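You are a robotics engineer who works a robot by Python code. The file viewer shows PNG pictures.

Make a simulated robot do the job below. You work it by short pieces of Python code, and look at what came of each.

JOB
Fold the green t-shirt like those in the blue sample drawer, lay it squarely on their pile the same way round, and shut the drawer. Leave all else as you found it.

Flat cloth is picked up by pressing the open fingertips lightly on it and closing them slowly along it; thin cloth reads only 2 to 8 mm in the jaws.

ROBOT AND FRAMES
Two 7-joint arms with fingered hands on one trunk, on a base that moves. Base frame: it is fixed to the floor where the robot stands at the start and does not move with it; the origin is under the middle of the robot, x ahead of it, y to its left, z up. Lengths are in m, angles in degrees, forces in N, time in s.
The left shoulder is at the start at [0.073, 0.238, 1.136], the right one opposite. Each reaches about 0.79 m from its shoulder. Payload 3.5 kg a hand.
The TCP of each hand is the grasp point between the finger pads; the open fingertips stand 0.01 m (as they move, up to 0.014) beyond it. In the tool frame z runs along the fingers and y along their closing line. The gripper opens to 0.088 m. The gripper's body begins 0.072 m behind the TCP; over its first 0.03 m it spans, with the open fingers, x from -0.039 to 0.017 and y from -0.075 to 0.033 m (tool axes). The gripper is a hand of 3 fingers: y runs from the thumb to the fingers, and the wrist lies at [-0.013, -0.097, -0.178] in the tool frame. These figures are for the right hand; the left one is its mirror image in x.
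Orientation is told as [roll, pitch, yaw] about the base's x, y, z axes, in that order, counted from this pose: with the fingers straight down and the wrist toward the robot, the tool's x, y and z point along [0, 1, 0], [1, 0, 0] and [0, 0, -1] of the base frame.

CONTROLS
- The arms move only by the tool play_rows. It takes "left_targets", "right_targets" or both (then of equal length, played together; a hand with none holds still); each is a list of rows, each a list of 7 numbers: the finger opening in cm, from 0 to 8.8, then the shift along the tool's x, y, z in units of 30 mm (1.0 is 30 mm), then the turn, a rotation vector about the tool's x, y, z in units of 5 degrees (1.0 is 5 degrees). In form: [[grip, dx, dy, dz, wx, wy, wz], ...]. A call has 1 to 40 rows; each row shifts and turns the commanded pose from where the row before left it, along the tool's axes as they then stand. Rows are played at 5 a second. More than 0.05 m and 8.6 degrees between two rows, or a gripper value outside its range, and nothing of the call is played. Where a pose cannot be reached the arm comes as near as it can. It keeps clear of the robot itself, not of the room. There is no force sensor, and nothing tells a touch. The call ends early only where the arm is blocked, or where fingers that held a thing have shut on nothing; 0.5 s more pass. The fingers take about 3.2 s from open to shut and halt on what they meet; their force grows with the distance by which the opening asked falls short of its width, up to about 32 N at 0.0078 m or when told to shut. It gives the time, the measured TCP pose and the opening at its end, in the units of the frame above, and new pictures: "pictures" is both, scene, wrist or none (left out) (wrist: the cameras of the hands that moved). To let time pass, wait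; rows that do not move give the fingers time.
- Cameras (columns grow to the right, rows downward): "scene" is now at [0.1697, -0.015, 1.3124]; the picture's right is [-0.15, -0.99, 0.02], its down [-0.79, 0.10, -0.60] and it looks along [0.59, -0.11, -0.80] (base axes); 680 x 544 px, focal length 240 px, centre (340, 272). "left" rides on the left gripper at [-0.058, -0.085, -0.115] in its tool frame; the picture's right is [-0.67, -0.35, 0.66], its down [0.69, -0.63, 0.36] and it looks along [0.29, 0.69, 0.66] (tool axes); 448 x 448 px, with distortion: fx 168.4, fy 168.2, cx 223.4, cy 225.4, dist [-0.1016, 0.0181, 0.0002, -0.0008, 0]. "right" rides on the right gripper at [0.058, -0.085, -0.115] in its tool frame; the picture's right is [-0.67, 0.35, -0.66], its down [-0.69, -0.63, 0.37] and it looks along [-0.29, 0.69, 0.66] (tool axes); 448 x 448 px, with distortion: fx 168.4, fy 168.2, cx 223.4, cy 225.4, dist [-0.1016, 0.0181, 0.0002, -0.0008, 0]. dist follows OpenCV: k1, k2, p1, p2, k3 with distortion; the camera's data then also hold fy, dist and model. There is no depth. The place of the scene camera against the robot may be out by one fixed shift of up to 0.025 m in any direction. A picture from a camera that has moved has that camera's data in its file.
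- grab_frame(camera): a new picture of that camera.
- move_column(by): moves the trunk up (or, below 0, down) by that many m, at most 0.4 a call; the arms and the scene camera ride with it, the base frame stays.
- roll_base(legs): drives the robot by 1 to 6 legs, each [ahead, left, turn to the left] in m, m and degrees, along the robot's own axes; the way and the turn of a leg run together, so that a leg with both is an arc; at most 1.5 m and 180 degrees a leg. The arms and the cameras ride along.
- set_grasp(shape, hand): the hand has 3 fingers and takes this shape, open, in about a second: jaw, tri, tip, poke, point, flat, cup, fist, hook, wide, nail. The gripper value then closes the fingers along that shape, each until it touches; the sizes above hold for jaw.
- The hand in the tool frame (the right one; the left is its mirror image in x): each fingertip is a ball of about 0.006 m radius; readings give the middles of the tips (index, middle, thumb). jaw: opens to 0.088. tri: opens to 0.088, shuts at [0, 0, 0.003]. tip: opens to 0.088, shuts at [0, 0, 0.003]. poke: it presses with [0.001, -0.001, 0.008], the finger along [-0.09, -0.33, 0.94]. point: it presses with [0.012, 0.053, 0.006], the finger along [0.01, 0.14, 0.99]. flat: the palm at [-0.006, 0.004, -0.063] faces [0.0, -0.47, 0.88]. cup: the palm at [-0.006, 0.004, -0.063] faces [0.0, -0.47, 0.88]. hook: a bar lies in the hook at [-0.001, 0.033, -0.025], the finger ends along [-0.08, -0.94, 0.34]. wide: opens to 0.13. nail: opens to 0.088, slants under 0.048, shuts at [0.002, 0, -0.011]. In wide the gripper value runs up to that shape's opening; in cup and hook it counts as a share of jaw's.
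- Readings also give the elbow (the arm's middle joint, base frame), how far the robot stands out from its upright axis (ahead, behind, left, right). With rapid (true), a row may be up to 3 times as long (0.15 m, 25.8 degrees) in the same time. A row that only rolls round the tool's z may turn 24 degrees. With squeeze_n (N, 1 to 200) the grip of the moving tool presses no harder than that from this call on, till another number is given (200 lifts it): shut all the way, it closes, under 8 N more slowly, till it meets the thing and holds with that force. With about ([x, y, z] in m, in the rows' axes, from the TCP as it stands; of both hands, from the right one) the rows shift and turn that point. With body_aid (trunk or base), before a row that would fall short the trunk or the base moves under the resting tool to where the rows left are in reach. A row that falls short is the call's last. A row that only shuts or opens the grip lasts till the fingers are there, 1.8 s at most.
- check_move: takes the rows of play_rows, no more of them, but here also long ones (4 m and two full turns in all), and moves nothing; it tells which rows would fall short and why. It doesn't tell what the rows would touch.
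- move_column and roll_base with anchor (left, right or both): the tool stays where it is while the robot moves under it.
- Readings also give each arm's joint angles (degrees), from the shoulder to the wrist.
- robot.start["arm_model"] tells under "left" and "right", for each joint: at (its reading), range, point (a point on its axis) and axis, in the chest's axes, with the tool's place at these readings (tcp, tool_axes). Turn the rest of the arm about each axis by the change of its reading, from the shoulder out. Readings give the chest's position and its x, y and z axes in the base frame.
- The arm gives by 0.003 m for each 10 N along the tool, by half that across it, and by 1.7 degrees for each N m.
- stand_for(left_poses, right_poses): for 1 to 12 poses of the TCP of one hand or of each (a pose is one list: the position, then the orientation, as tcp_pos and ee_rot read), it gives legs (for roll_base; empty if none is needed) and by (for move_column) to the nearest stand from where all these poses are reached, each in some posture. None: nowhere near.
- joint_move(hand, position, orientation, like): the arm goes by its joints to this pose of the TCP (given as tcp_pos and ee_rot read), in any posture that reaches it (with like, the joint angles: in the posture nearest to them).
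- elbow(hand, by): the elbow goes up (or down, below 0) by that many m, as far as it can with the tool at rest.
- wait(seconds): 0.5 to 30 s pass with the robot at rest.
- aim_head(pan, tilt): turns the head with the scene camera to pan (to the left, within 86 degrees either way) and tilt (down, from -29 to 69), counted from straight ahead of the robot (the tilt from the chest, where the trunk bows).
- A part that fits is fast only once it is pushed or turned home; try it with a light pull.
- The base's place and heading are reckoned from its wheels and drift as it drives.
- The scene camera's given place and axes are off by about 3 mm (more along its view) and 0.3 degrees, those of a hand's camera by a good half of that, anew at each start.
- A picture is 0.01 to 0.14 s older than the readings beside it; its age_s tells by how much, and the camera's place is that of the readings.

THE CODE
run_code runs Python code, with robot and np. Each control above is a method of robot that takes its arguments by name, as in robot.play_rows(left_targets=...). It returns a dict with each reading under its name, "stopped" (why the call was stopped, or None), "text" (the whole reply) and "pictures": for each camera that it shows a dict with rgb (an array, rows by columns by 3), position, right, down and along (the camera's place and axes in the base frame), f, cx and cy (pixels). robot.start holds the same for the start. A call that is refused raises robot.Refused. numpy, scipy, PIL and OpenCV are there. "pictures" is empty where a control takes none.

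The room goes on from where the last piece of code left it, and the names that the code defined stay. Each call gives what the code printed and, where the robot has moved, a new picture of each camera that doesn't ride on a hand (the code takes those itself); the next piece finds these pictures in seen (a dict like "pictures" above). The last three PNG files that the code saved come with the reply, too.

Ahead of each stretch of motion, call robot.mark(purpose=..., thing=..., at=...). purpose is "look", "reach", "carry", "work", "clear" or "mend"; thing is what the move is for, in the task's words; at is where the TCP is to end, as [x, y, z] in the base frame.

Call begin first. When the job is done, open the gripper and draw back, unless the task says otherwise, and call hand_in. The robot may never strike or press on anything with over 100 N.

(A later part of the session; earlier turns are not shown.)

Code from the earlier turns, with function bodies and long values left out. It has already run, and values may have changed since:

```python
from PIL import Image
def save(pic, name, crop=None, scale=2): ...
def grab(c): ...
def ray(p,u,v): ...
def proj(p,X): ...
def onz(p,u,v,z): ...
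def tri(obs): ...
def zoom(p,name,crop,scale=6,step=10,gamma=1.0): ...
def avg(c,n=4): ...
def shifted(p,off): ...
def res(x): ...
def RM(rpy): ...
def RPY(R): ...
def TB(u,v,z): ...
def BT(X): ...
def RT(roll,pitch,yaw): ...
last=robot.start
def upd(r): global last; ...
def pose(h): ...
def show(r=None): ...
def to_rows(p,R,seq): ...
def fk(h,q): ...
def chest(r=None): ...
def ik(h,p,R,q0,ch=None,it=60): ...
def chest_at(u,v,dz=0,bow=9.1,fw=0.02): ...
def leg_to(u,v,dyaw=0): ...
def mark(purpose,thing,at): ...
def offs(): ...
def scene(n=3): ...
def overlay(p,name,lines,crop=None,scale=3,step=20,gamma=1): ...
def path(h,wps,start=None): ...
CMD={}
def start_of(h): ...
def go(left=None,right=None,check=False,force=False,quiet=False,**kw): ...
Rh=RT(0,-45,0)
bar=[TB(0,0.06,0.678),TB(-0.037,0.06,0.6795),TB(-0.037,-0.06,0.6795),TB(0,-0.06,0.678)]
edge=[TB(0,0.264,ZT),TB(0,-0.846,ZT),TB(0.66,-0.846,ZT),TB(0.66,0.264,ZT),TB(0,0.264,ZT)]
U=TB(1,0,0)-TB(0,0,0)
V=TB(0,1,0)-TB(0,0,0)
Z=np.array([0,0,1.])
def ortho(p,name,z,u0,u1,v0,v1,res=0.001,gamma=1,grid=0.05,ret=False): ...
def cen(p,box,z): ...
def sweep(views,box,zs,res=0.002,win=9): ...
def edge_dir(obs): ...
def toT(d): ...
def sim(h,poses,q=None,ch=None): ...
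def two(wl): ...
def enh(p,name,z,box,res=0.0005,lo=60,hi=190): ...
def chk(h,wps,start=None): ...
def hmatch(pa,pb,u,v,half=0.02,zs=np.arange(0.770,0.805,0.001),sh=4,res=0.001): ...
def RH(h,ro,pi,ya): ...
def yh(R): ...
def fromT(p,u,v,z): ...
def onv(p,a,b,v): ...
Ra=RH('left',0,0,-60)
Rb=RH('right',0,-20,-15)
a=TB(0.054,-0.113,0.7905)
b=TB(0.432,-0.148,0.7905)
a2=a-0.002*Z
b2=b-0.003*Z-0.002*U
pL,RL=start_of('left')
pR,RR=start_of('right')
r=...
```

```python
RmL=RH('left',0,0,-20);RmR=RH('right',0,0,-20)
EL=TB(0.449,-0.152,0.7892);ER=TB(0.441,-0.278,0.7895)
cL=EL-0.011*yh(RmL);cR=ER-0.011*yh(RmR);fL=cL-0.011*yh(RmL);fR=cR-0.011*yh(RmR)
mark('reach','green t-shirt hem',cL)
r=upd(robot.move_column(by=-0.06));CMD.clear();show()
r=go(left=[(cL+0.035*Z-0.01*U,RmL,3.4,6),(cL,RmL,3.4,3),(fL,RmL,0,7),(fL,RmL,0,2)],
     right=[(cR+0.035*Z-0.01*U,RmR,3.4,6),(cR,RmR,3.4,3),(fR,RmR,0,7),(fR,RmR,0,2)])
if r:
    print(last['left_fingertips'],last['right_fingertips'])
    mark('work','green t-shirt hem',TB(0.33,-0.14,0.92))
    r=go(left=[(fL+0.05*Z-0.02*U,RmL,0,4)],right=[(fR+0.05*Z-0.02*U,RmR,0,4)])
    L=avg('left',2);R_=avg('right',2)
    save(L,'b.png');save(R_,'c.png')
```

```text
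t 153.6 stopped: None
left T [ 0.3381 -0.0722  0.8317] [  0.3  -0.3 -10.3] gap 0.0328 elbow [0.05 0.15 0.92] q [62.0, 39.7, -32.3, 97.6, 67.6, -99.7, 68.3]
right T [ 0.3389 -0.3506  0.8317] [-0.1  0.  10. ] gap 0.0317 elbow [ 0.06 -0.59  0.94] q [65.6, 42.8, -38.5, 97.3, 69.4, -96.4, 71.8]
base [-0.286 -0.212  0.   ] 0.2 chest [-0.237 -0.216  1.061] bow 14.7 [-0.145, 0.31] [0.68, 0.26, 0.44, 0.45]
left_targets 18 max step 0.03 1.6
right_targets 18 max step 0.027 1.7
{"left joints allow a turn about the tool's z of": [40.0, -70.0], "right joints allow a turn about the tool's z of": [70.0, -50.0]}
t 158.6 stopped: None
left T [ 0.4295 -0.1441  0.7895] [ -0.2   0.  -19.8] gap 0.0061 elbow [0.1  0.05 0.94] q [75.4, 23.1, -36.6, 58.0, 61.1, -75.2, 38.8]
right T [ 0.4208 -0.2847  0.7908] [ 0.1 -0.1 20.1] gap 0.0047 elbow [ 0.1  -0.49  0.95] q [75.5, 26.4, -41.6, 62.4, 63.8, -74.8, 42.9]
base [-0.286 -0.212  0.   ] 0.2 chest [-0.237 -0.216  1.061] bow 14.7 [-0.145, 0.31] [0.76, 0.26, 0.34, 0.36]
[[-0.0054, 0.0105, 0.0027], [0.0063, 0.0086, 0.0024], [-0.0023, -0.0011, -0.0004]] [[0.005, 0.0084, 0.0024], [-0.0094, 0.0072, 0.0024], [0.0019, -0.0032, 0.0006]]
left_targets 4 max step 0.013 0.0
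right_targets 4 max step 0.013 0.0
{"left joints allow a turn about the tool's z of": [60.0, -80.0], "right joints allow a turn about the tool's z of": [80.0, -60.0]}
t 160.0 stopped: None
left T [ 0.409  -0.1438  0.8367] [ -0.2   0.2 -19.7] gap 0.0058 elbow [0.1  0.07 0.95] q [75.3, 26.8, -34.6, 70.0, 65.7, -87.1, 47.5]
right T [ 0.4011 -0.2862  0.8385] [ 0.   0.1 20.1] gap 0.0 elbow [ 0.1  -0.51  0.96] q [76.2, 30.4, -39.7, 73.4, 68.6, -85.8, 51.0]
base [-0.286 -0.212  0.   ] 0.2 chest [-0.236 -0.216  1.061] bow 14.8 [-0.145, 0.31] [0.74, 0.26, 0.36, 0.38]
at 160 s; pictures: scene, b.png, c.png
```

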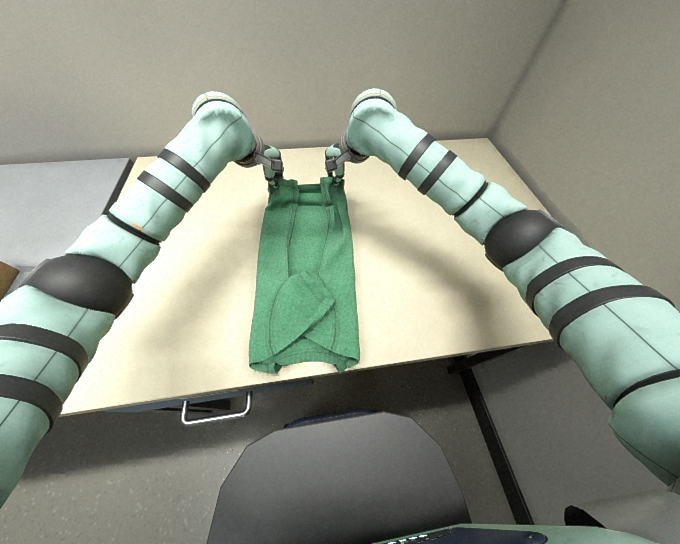

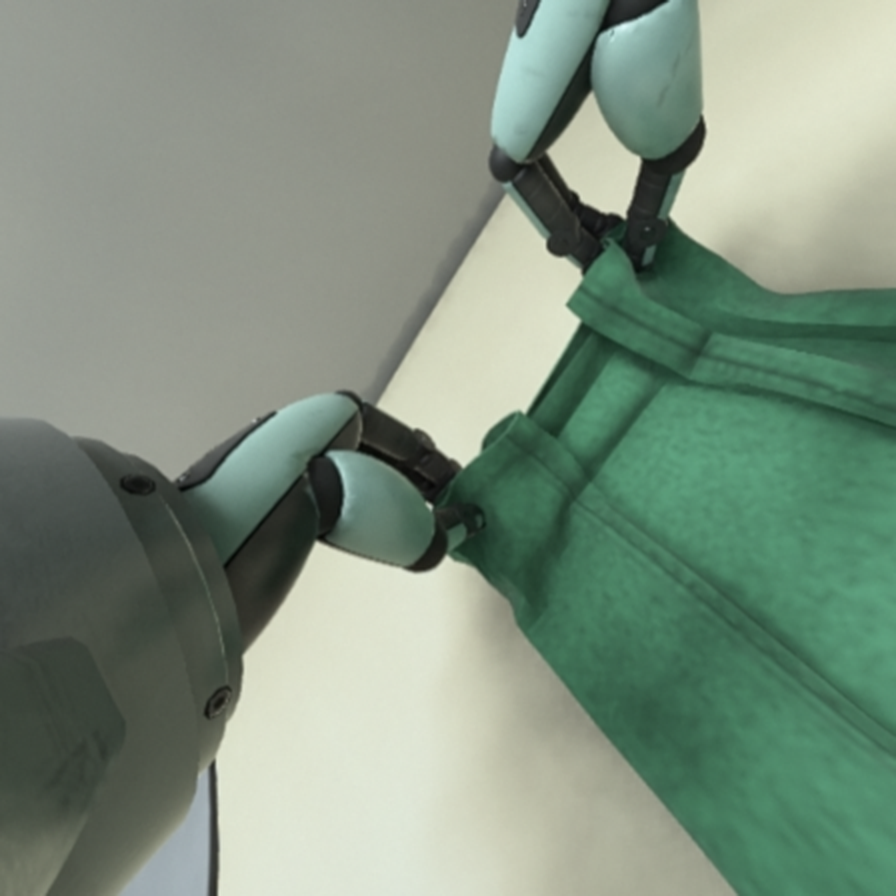

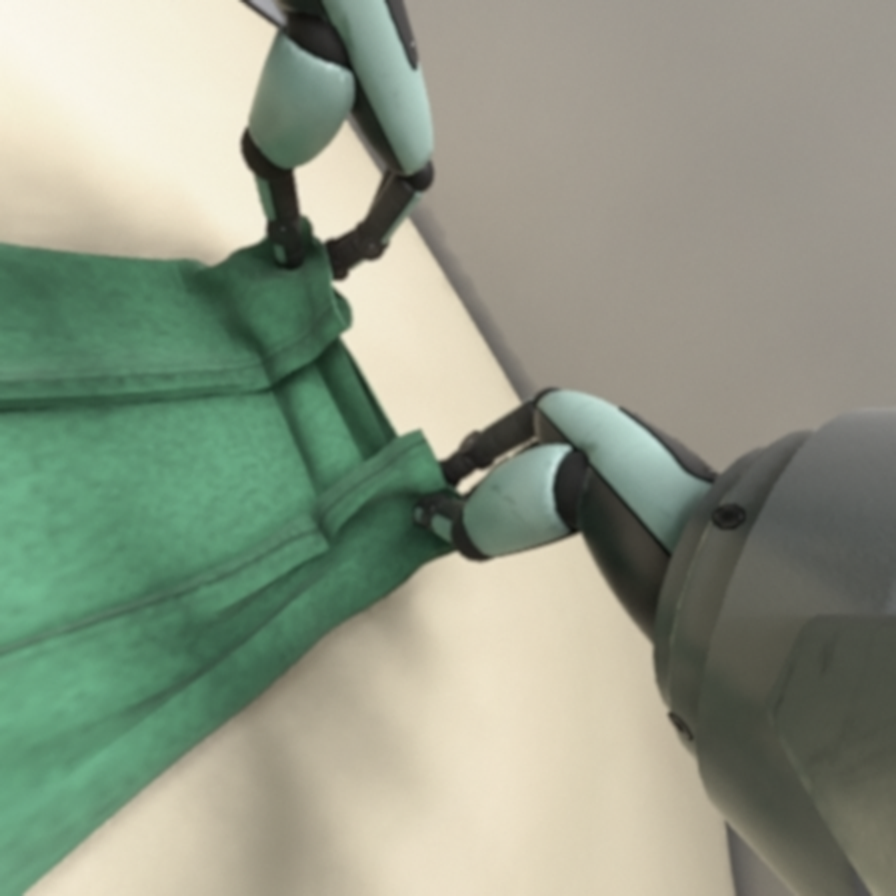

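```python
S=scene(4);ortho(S,'b.png',0.786,-0.06,0.40,-0.42,0.02,res=0.0006)
mark('work','green t-shirt hem',TB(0.02,-0.12,0.81))
r=go(left=[(TB(0.385,-0.141,0.90),RmL,0,3)],right=[(TB(0.377,-0.282,0.90),RmR,0,3)],quiet=True)
r=upd(robot.roll_base(legs=[[-0.285,0.0,0]]));CMD.clear();show()
S=scene(6);L=avg('left',3);R_=avg('right',3)
overlay(S,'a.png',[edge,bar],(100,120,560,340),2.5)
im=Image.new('RGB',(1344,672));im.paste(Image.fromarray(L['rgb']).resize((672,672)),(0,0));im.paste(Image.fromarray(R_['rgb']).resize((672,672)),(672,0));im.save('c.png')
```

```text
left_targets 3 max step 0.022 0.0
right_targets 3 max step 0.022 0.0
{"left joints allow a turn about the tool's z of": [70.0, -90.0], "right joints allow a turn about the tool's z of": [100.0, -80.0]}
t 163.6 stopped: None
left T [ 0.1005 -0.1407  0.8984] [ -0.1   0.1 -19.7] gap 0.0058 elbow [-0.19  0.08  0.97] q [77.7, 30.3, -32.2, 79.3, 73.5, -99.5, 56.0]
right T [ 0.0919 -0.2825  0.8995] [-0.1  0.1 20.1] gap 0.0 elbow [-0.18 -0.53  0.98] q [79.5, 33.5, -38.0, 81.9, 76.2, -97.3, 59.8]
base [-0.57  -0.215  0.   ] 0.2 chest [-0.522 -0.216  1.061] bow 14.7 [-0.145, 0.31] [0.72, 0.25, 0.38, 0.39]
at 164 s; pictures: scene, b.png, a.png, c.png
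```

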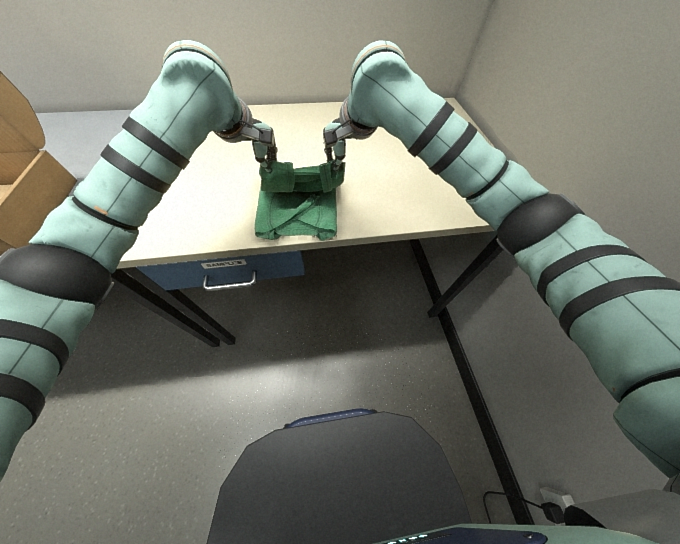

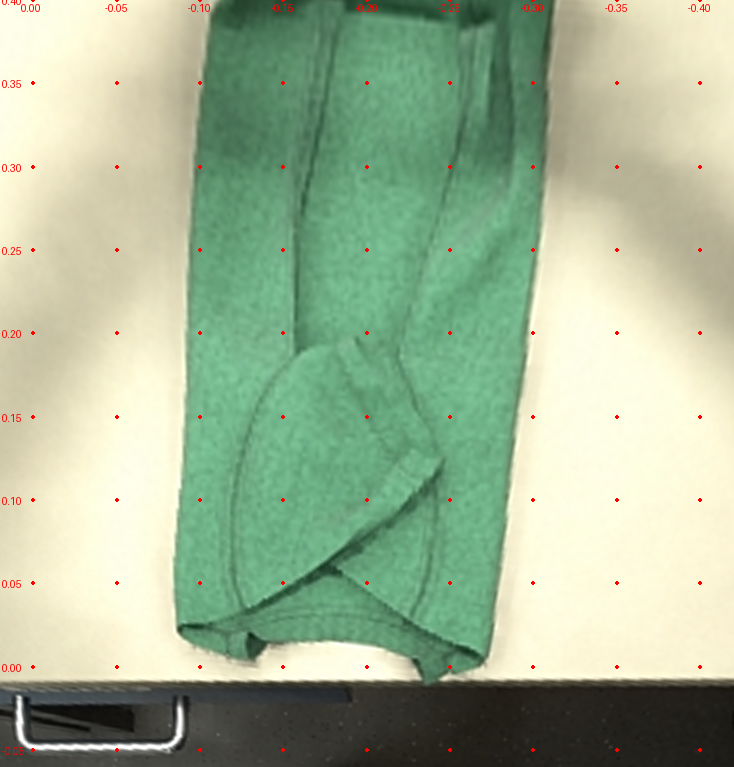

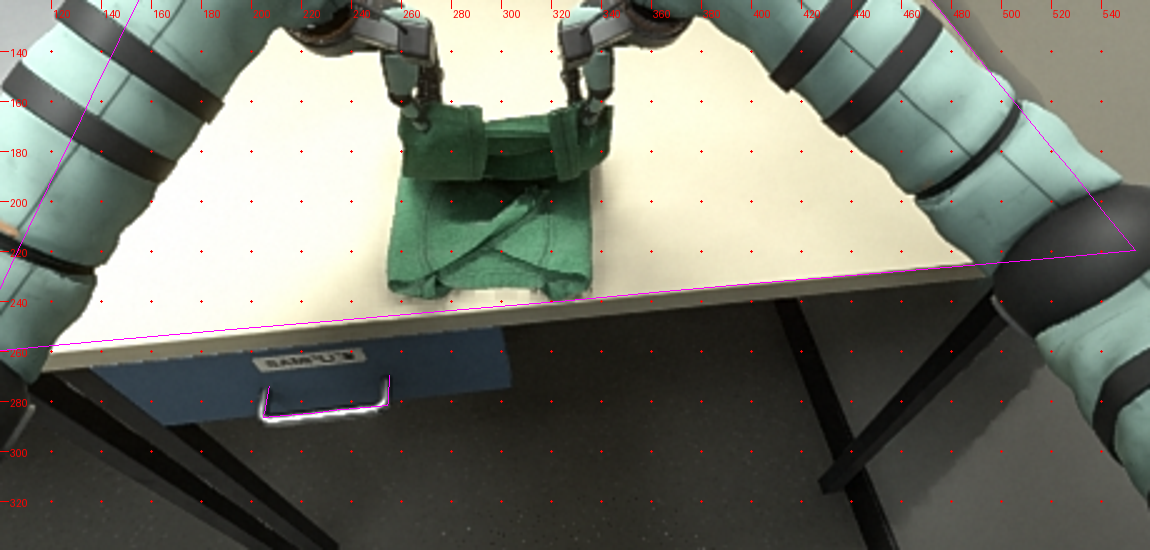

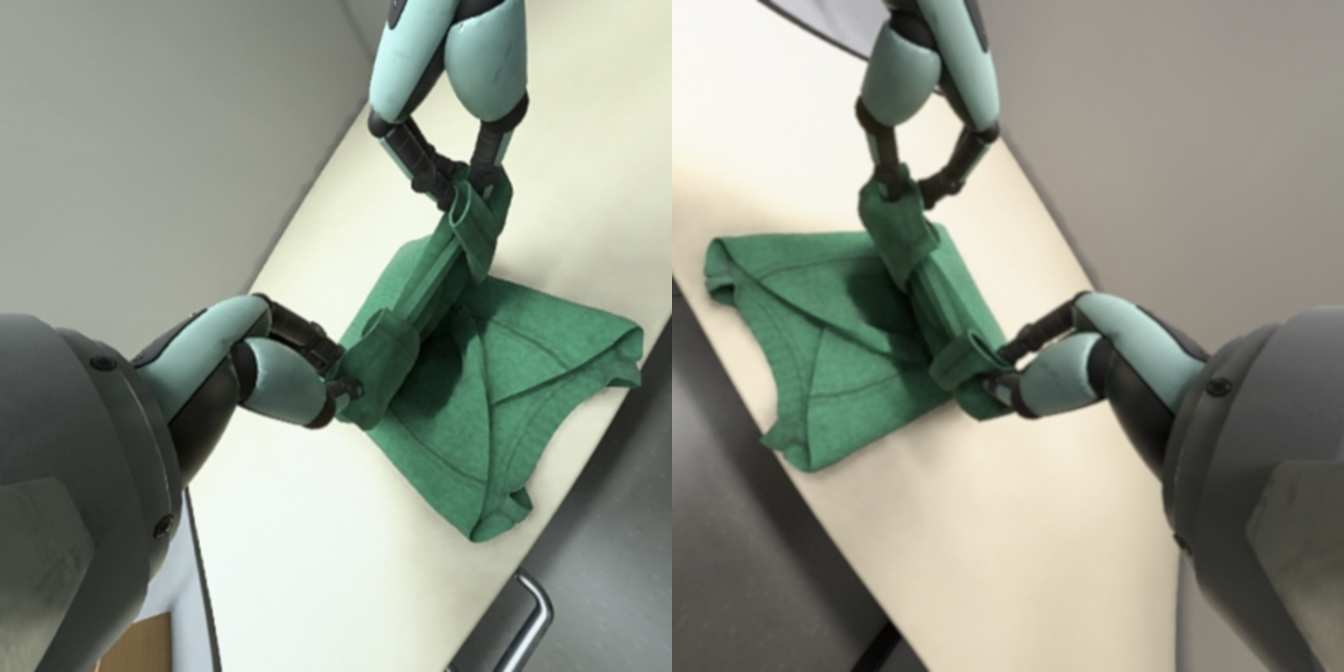

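```python
ortho(L,'b.png',0.788,-0.06,0.14,-0.33,-0.03,res=0.0004,grid=0.02);ortho(R_,'c.png',0.788,-0.06,0.14,-0.33,-0.03,res=0.0004,grid=0.02)
RmL2=RH('left',0,-15,-22);RmR2=RH('right',0,-15,-16)
r=go(left=[(TB(0.06,-0.122,0.862),RH('left',0,-8,-21),0,3),(TB(0.040,-0.112,0.822),RmL2,0,4)],right=[(TB(0.048,-0.263,0.862),RH('right',0,-8,-18),0,3),(TB(0.026,-0.253,0.822),RmR2,0,4)])
L2=avg('left',3);R2=avg('right',3);S=scene(4)
im=Image.new('RGB',(1344,672));im.paste(Image.fromarray(L2['rgb']).resize((672,672)),(0,0));im.paste(Image.fromarray(R2['rgb']).resize((672,672)),(672,0));im.save('a.png')
```

```text
left_targets 7 max step 0.022 2.7
right_targets 7 max step 0.024 2.8
{"left joints allow a turn about the tool's z of": [270.0, -100.0], "right joints allow a turn about the tool's z of": [90.0, -280.0]}
t 165.8 stopped: None
left T [ 0.04   -0.1117  0.821 ] [  0.  -14.9 -22. ] gap 0.0058 elbow [-0.27  0.16  0.88] q [52.4, 37.9, -31.3, 106.6, 51.0, -79.8, 54.7]
right T [ 0.0269 -0.2528  0.8209] [  0.1 -14.8  16.1] gap 0.0 elbow [-0.23 -0.55  0.89] q [61.1, 33.3, -44.3, 106.1, 44.9, -89.2, 77.1]
base [-0.57  -0.215  0.   ] 0.2 chest [-0.521 -0.216  1.061] bow 14.7 [-0.145, 0.31] [0.65, 0.25, 0.45, 0.4]
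at 166 s; pictures: scene, b.png, c.png, a.png
```

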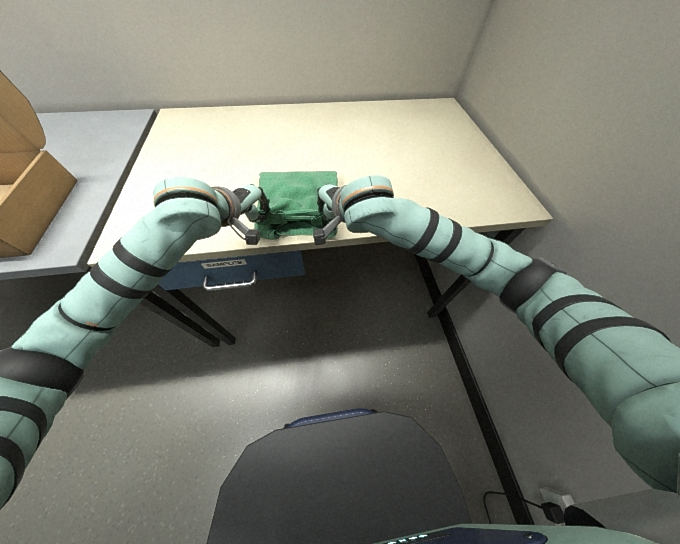

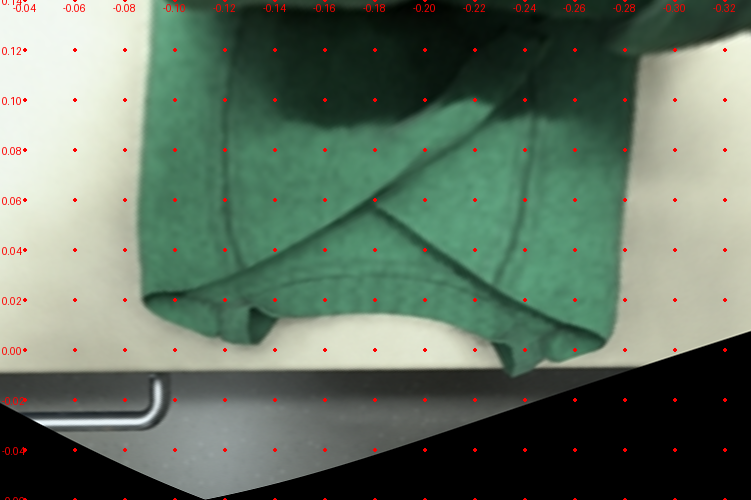

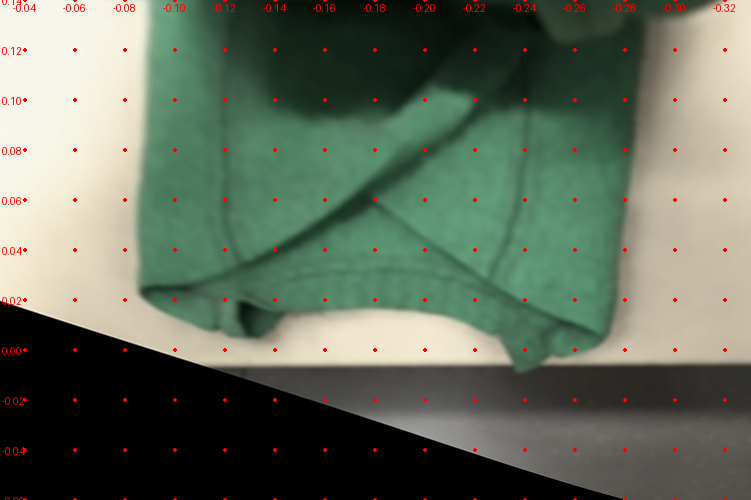

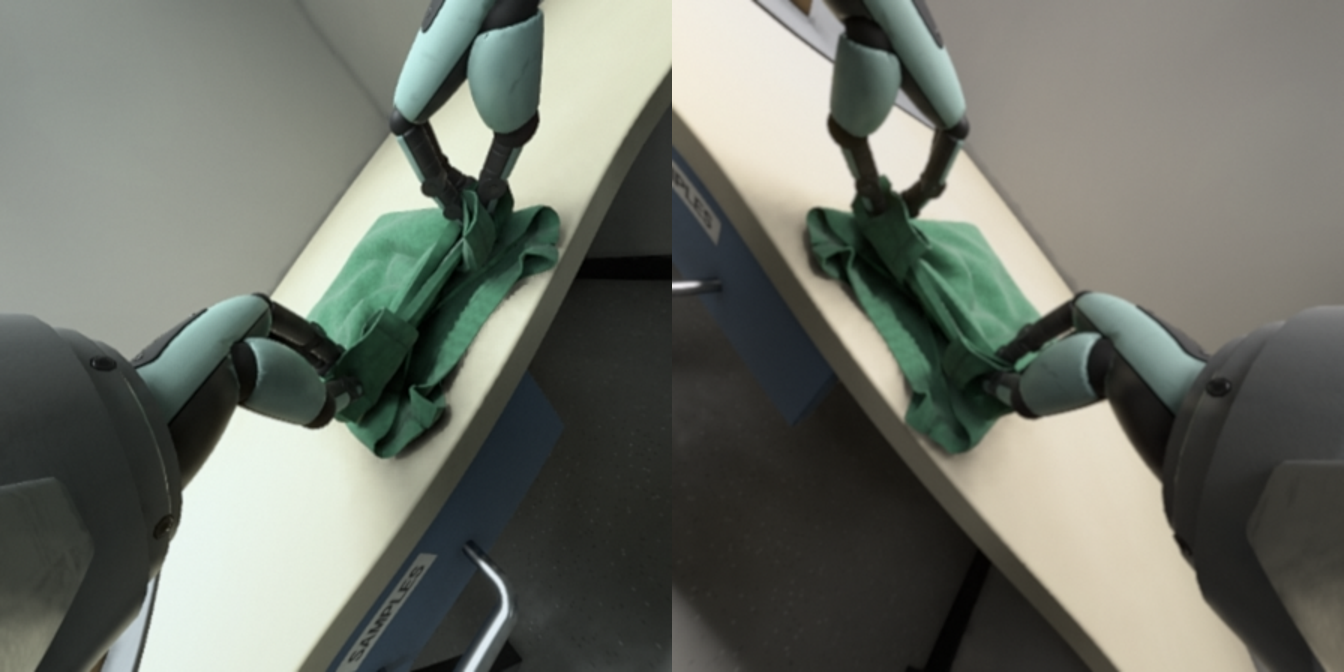

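```python
S=scene(8)
zoom(S,'a.png',(235,160,360,250),9)
for s,l,r_ in [((259.5,172),None,(207,147)),((337,171.5),(256,142),None)]:
    obs=[(S,*s)]+([(L2,*l)] if l else [])+([(R2,*r_)] if r_ else [])
    X,e=tri(obs);print(BT(X),e)
for z in (0.795,0.805,0.815):
    print(z,BT(onz(S,262,172,z)),BT(onz(S,298,171.5,z)),BT(onz(S,334,171,z)))
zoom(L2,'b.png',(190,110,390,320),5,step=20,gamma=.8);zoom(R2,'c.png',(60,110,260,320),5,step=20,gamma=.8)
```

```text
[ 0.2049 -0.1025  0.822 ] [0.0049, 0.0049]
[ 0.1969 -0.3004  0.8095] [0.0031, 0.0031]
0.795 [ 0.2376 -0.0982  0.795 ] [ 0.231  -0.1953  0.795 ] [ 0.2243 -0.2945  0.795 ]
0.805 [ 0.2235 -0.1008  0.805 ] [ 0.217  -0.1956  0.805 ] [ 0.2105 -0.2925  0.805 ]
0.815 [ 0.2093 -0.1035  0.815 ] [ 0.2031 -0.196   0.815 ] [ 0.1967 -0.2905  0.815 ]
at 166 s; pictures: a.png, b.png, c.png
```

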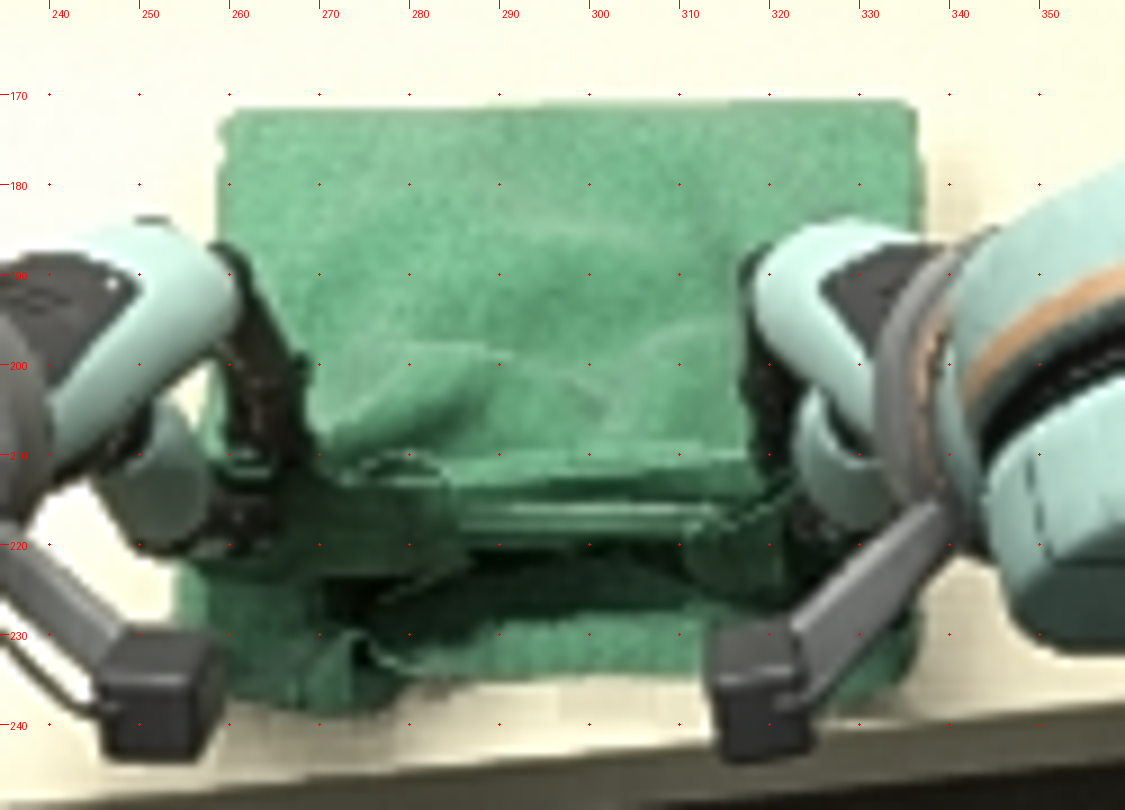

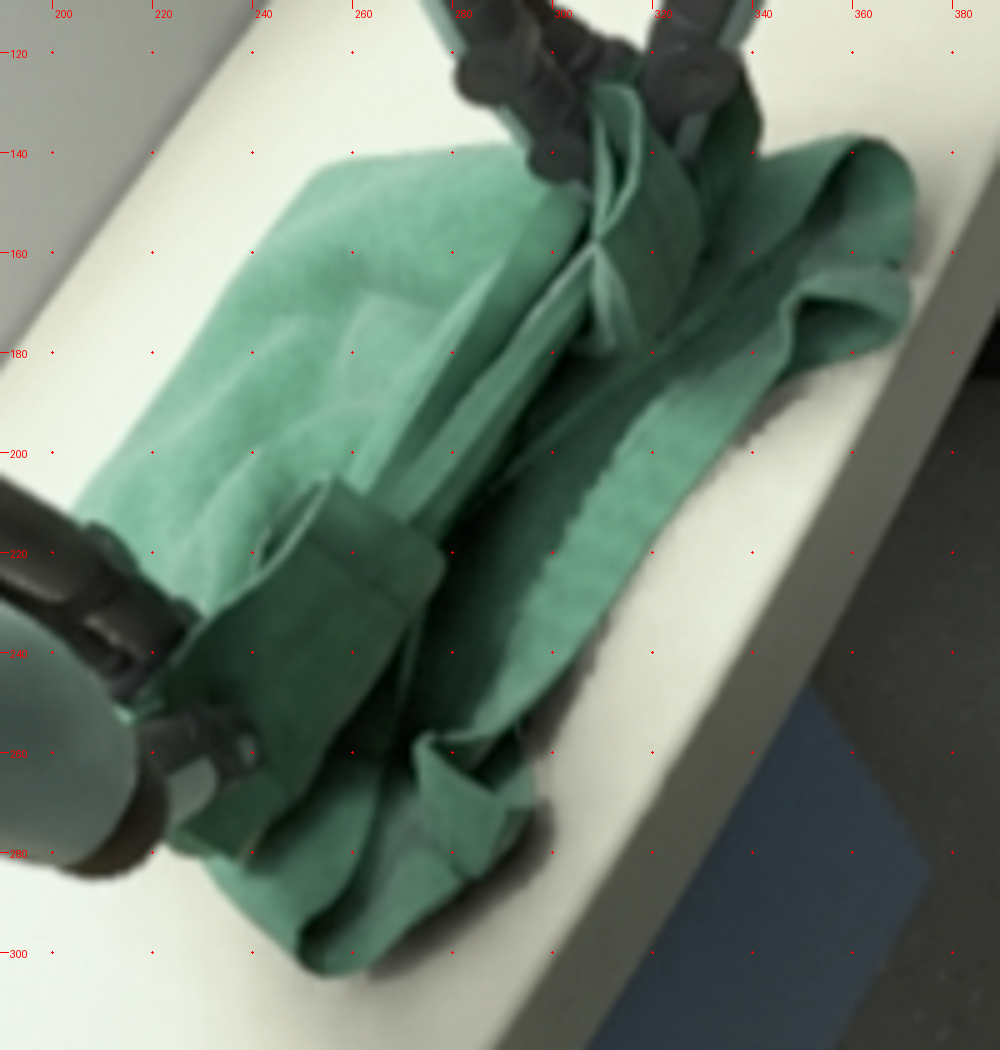

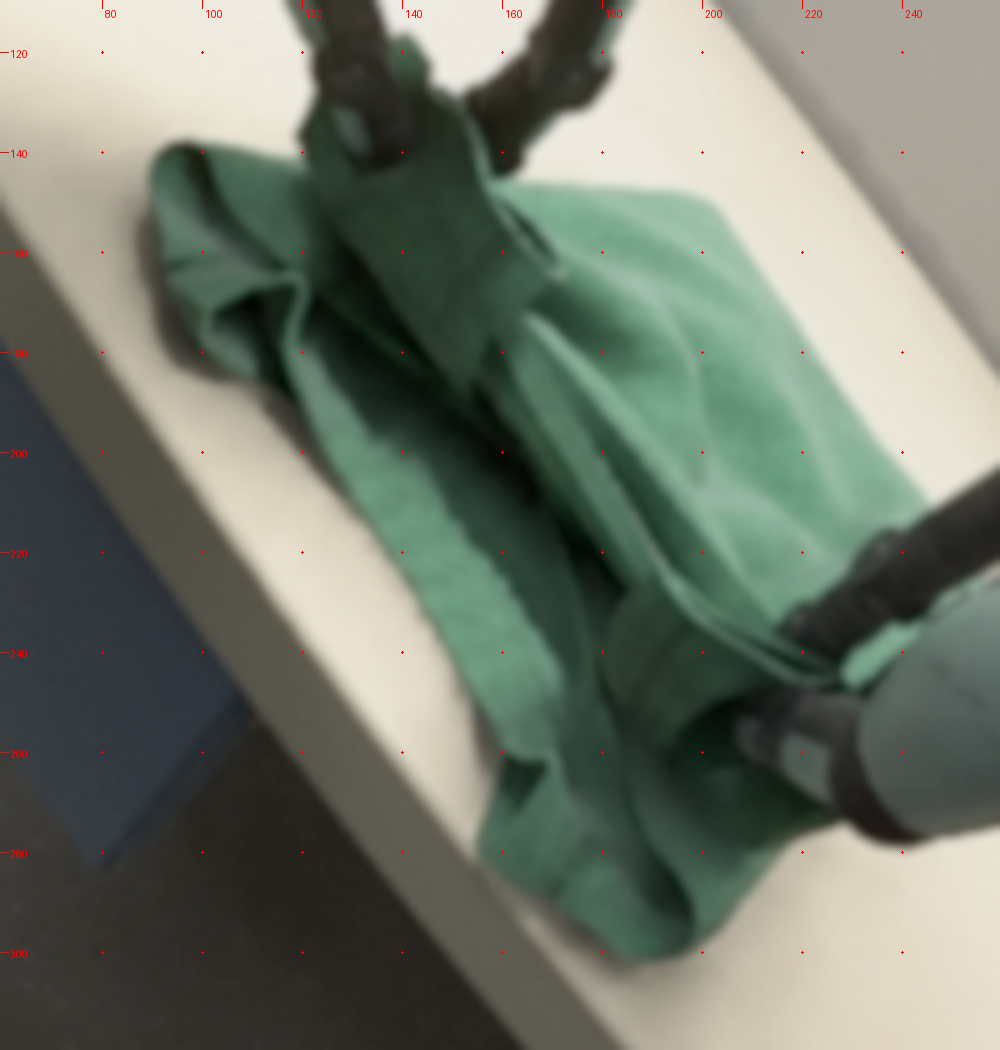

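```python
pL,RL=start_of('left');pR,RR=start_of('right')
mark('clear','green t-shirt hem',TB(-0.08,-0.03,0.87))
def rel(p,R,side):
    a=p-0.003*Z;b=a-0.010*yh(R)
    return [(a,R,2.4,1),(b,R,2.4,2),(b-0.028*U-0.002*Z,R,2.4,4),(b-0.045*U+0.03*Z,R,2.6,3)]
r=go(left=rel(pL,RL,1)+[(TB(-0.08,-0.04,0.88),RH('left',0,-22,-12),3.4,4)],right=rel(pR,RR,-1)+[(TB(-0.05,-0.34,0.89),RH('right',0,-10,-25),3.4,4)])
S=scene(8);L=avg('left',4);R_=avg('right',4)
zoom(S,'a.png',(235,160,360,250),9)
save(L,'b.png');save(R_,'c.png')
```

```text
left_targets 14 max step 0.034 3.1
right_targets 14 max step 0.033 2.6
{"left joints allow a turn about the tool's z of": [300.0, -80.0], "right joints allow a turn about the tool's z of": [60.0, -150.0]}
t 169.6 stopped: None
left T [-0.0788 -0.0401  0.8786] [ -0.3 -21.7 -12. ] gap 0.0331 elbow [-0.35  0.23  0.87] q [34.8, 49.8, -19.0, 141.7, 51.9, -98.9, 76.6]
right T [-0.0487 -0.3401  0.889 ] [  0.2 -10.   24.9] gap 0.0338 elbow [-0.27 -0.64  0.93] q [55.1, 51.8, -29.0, 127.8, 73.3, -97.9, 71.4]
base [-0.57  -0.215  0.   ] 0.2 chest [-0.521 -0.216  1.061] bow 14.7 [-0.145, 0.31] [0.57, 0.25, 0.52, 0.5]
at 170 s; pictures: scene, a.png, b.png, c.png
```

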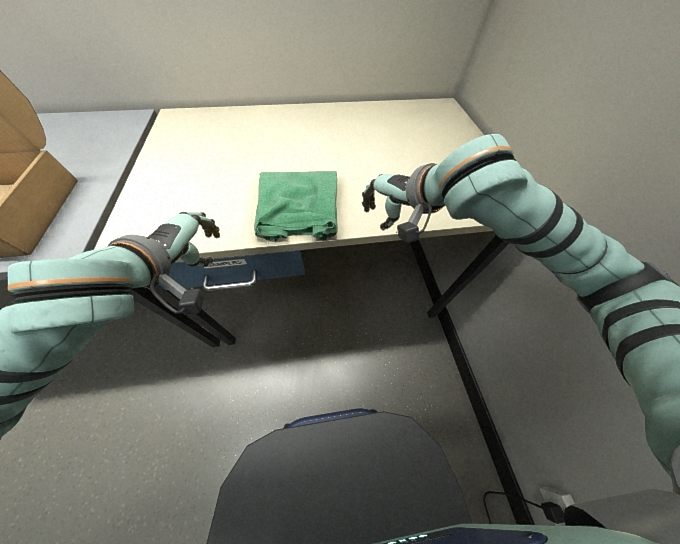

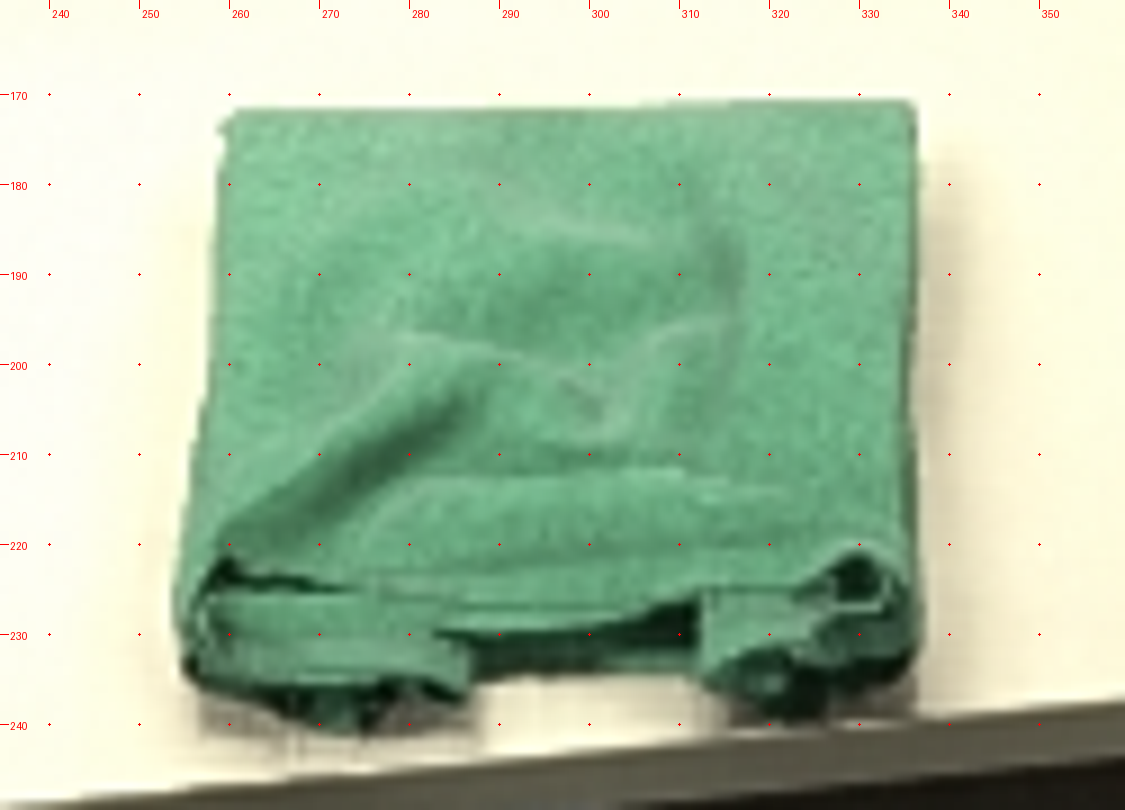

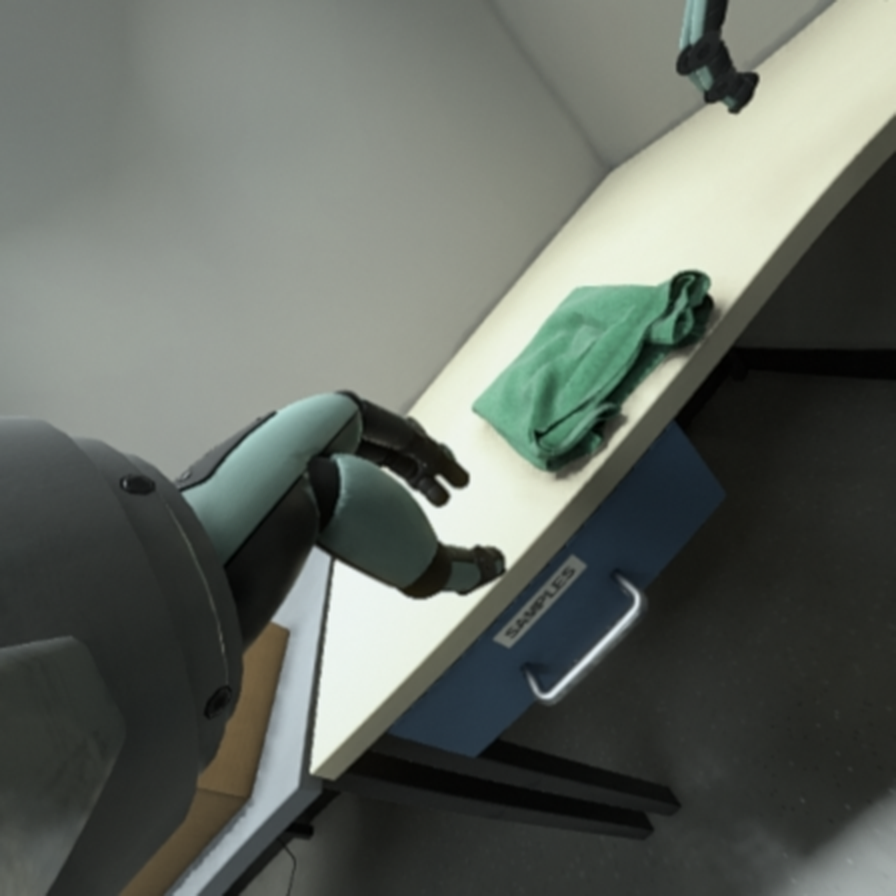

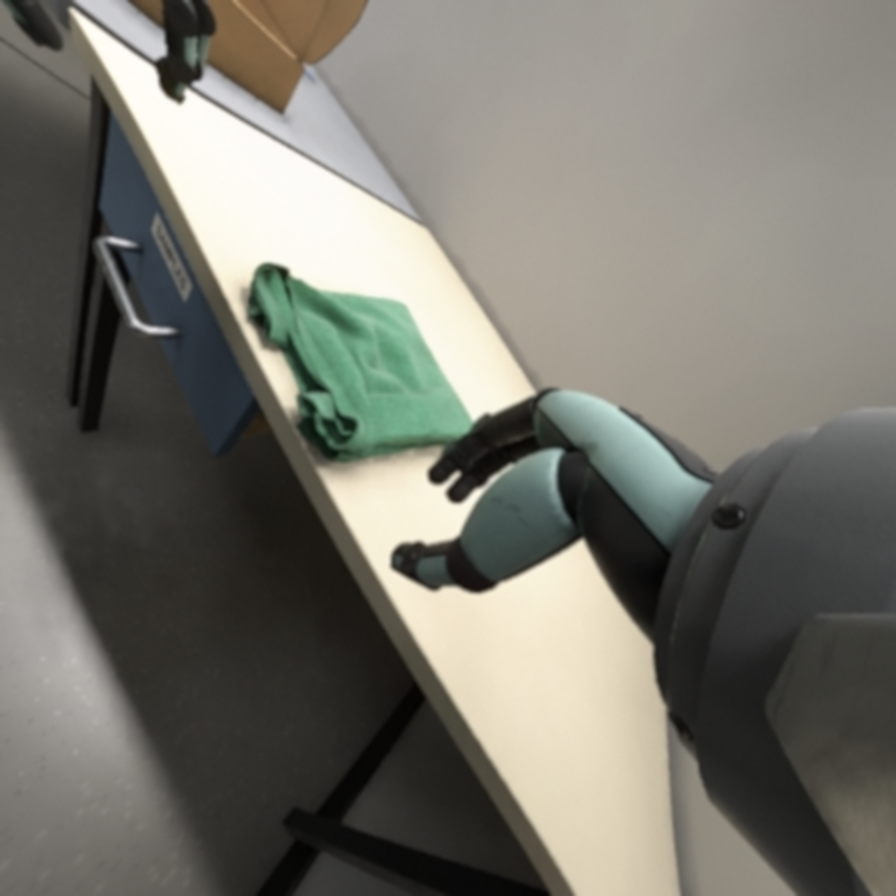

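```python
L=avg('left',10);R_=avg('right',10)
zoom(L,'b.png',(225,120,375,360),4.5,step=10,gamma=.8);zoom(R_,'c.png',(35,105,245,240),6,step=10,gamma=.8)
for k,obs in {'hl':[(L,273,353),(R_,47,120),(S,203.5,288)],'hr':[(L,324,301),(R_,67,164),(S,255,283)],'dr_br':[(L,363,247),(R_,110,228),(S,304,274.5)],'corner':[(L,155,386),(R_,34,3)]}.items():
    X,e=tri(obs);print(k,BT(X),e,BT(tri(obs[:2])[0]))
```

```text
hl [-0.042   0.0641  0.6753] [0.0029, 0.0002, 0.0031] [-0.0431  0.0641  0.6741]
hr [-0.0451 -0.0602  0.6829] [0.0029, 0.002, 0.0018] [-0.0452 -0.0589  0.6819]
dr_br [ 0.0016 -0.1831  0.6272] [0.0033, 0.0043, 0.0019] [ 0.0021 -0.184   0.6277]
corner [-0.0053  0.2678  0.7739] [0.0008, 0.0008] [-0.0053  0.2678  0.7739]
at 170 s; pictures: b.png, c.png
```

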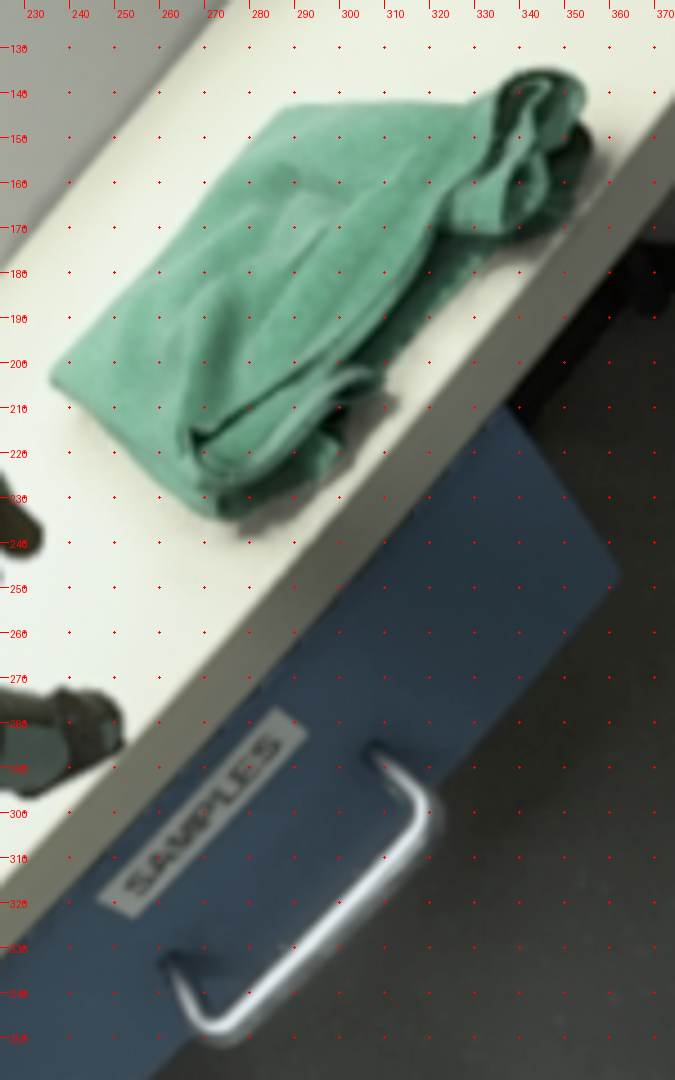

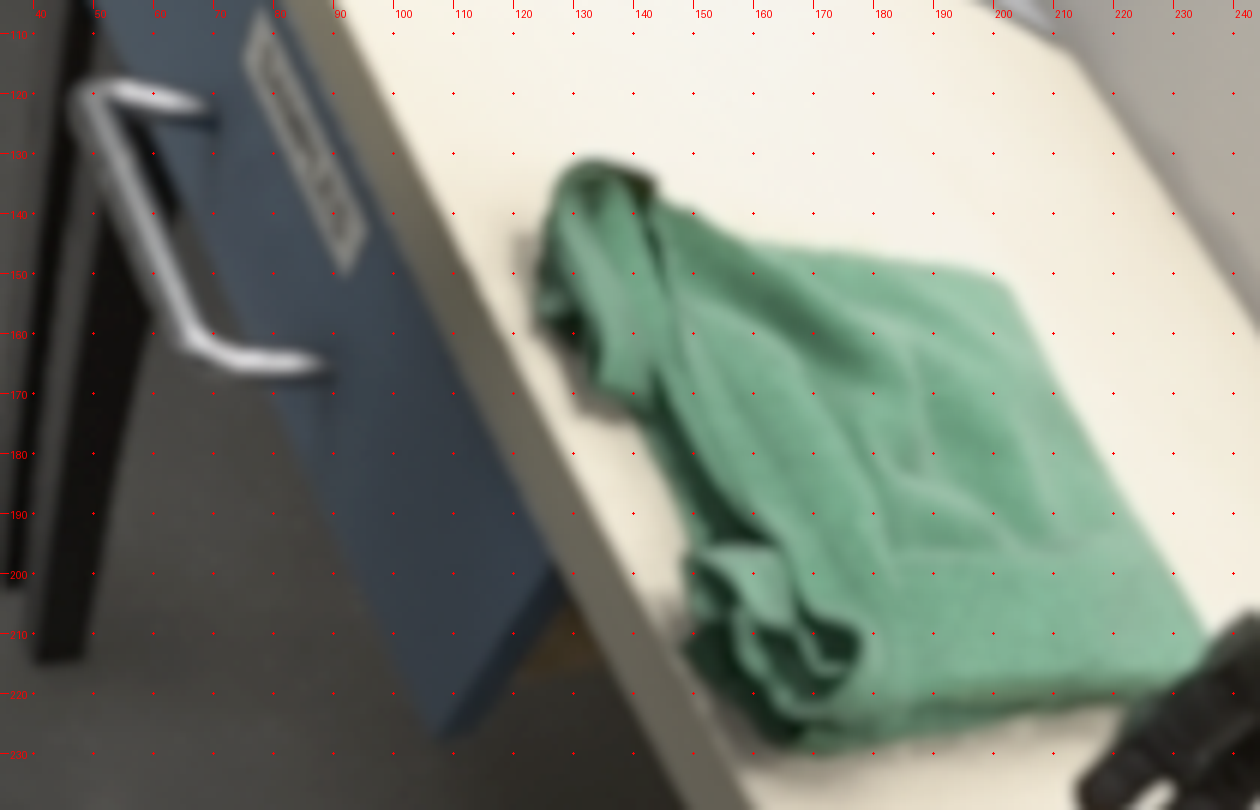

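```python
for k,obs in {'Ltop':[(L,266,214),(R_,141,134),(S,259.5,222)],'Rtop':[(L,341,135),(R_,177,211),(S,330,221)],'LflapEnd':[(L,308,204),(R_,135,169),(S,287,236)],'RflapEnd':[(L,336,171),(R_,149,197),(S,313,234)],'farL':[(L,236,203),(R_,201,151),(S,260,172)]}.items():
    X,e=tri(obs);print(k,BT(X),e)
HB=TB(-0.0425,0.002,0.679);gp=HB+0.008*Rh[:,2];pre=HB-0.05*Rh[:,2]
mark('reach','blue sample drawer handle',gp)
r=go(left=[(TB(-0.10,-0.005,0.78),RT(0,-36,-3),3.4,4),(pre,Rh,3.4,3),(gp,Rh,3.4,4),(gp,Rh,0,1)])
print(last['left_fingertips'])
L1=avg('left',2);overlay(L1,'b.png',[[HB+0.06*V,HB-0.06*V]],(100,100,400,400),3)
```

```text
Ltop [ 0.0284 -0.1041  0.8196] [0.0009, 0.0012, 0.0006]
Rtop [ 0.0058 -0.26    0.8253] [0.0038, 0.0013, 0.0044]
LflapEnd [ 0.0072 -0.1574  0.7887] [0.0011, 0.0007, 0.0015]
RflapEnd [-0.0018 -0.2175  0.7967] [0.0027, 0.0004, 0.0025]
farL [ 0.2186 -0.0967  0.8063] [0.0022, 0.0009, 0.0017]
left_targets 12 max step 0.031 4.2
{"left joints allow a turn about the tool's z of": [140.0, -60.0]}
t 174.4 stopped: None
left T [-0.0351  0.0016  0.6702] [ -0.4 -45.    0.3] gap 0.0 elbow [-0.48  0.16  0.78] q [10.1, 29.9, -27.4, 103.6, -50.2, -38.4, 97.5]
right T [-0.0486 -0.3399  0.889 ] [  0.2 -10.   24.8] gap 0.0338 elbow [-0.27 -0.64  0.93] q [55.0, 51.7, -29.1, 127.8, 73.1, -98.0, 71.5]
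base [-0.57  -0.215  0.   ] 0.2 chest [-0.521 -0.216  1.061] bow 14.7 [-0.145, 0.31] [0.57, 0.25, 0.45, 0.5]
[[-0.0049, 0.0027, 0.003], [0.0105, -0.0028, -0.0013], [-0.0002, -0.0028, 0.0003]]
at 174 s; pictures: scene, b.png
```

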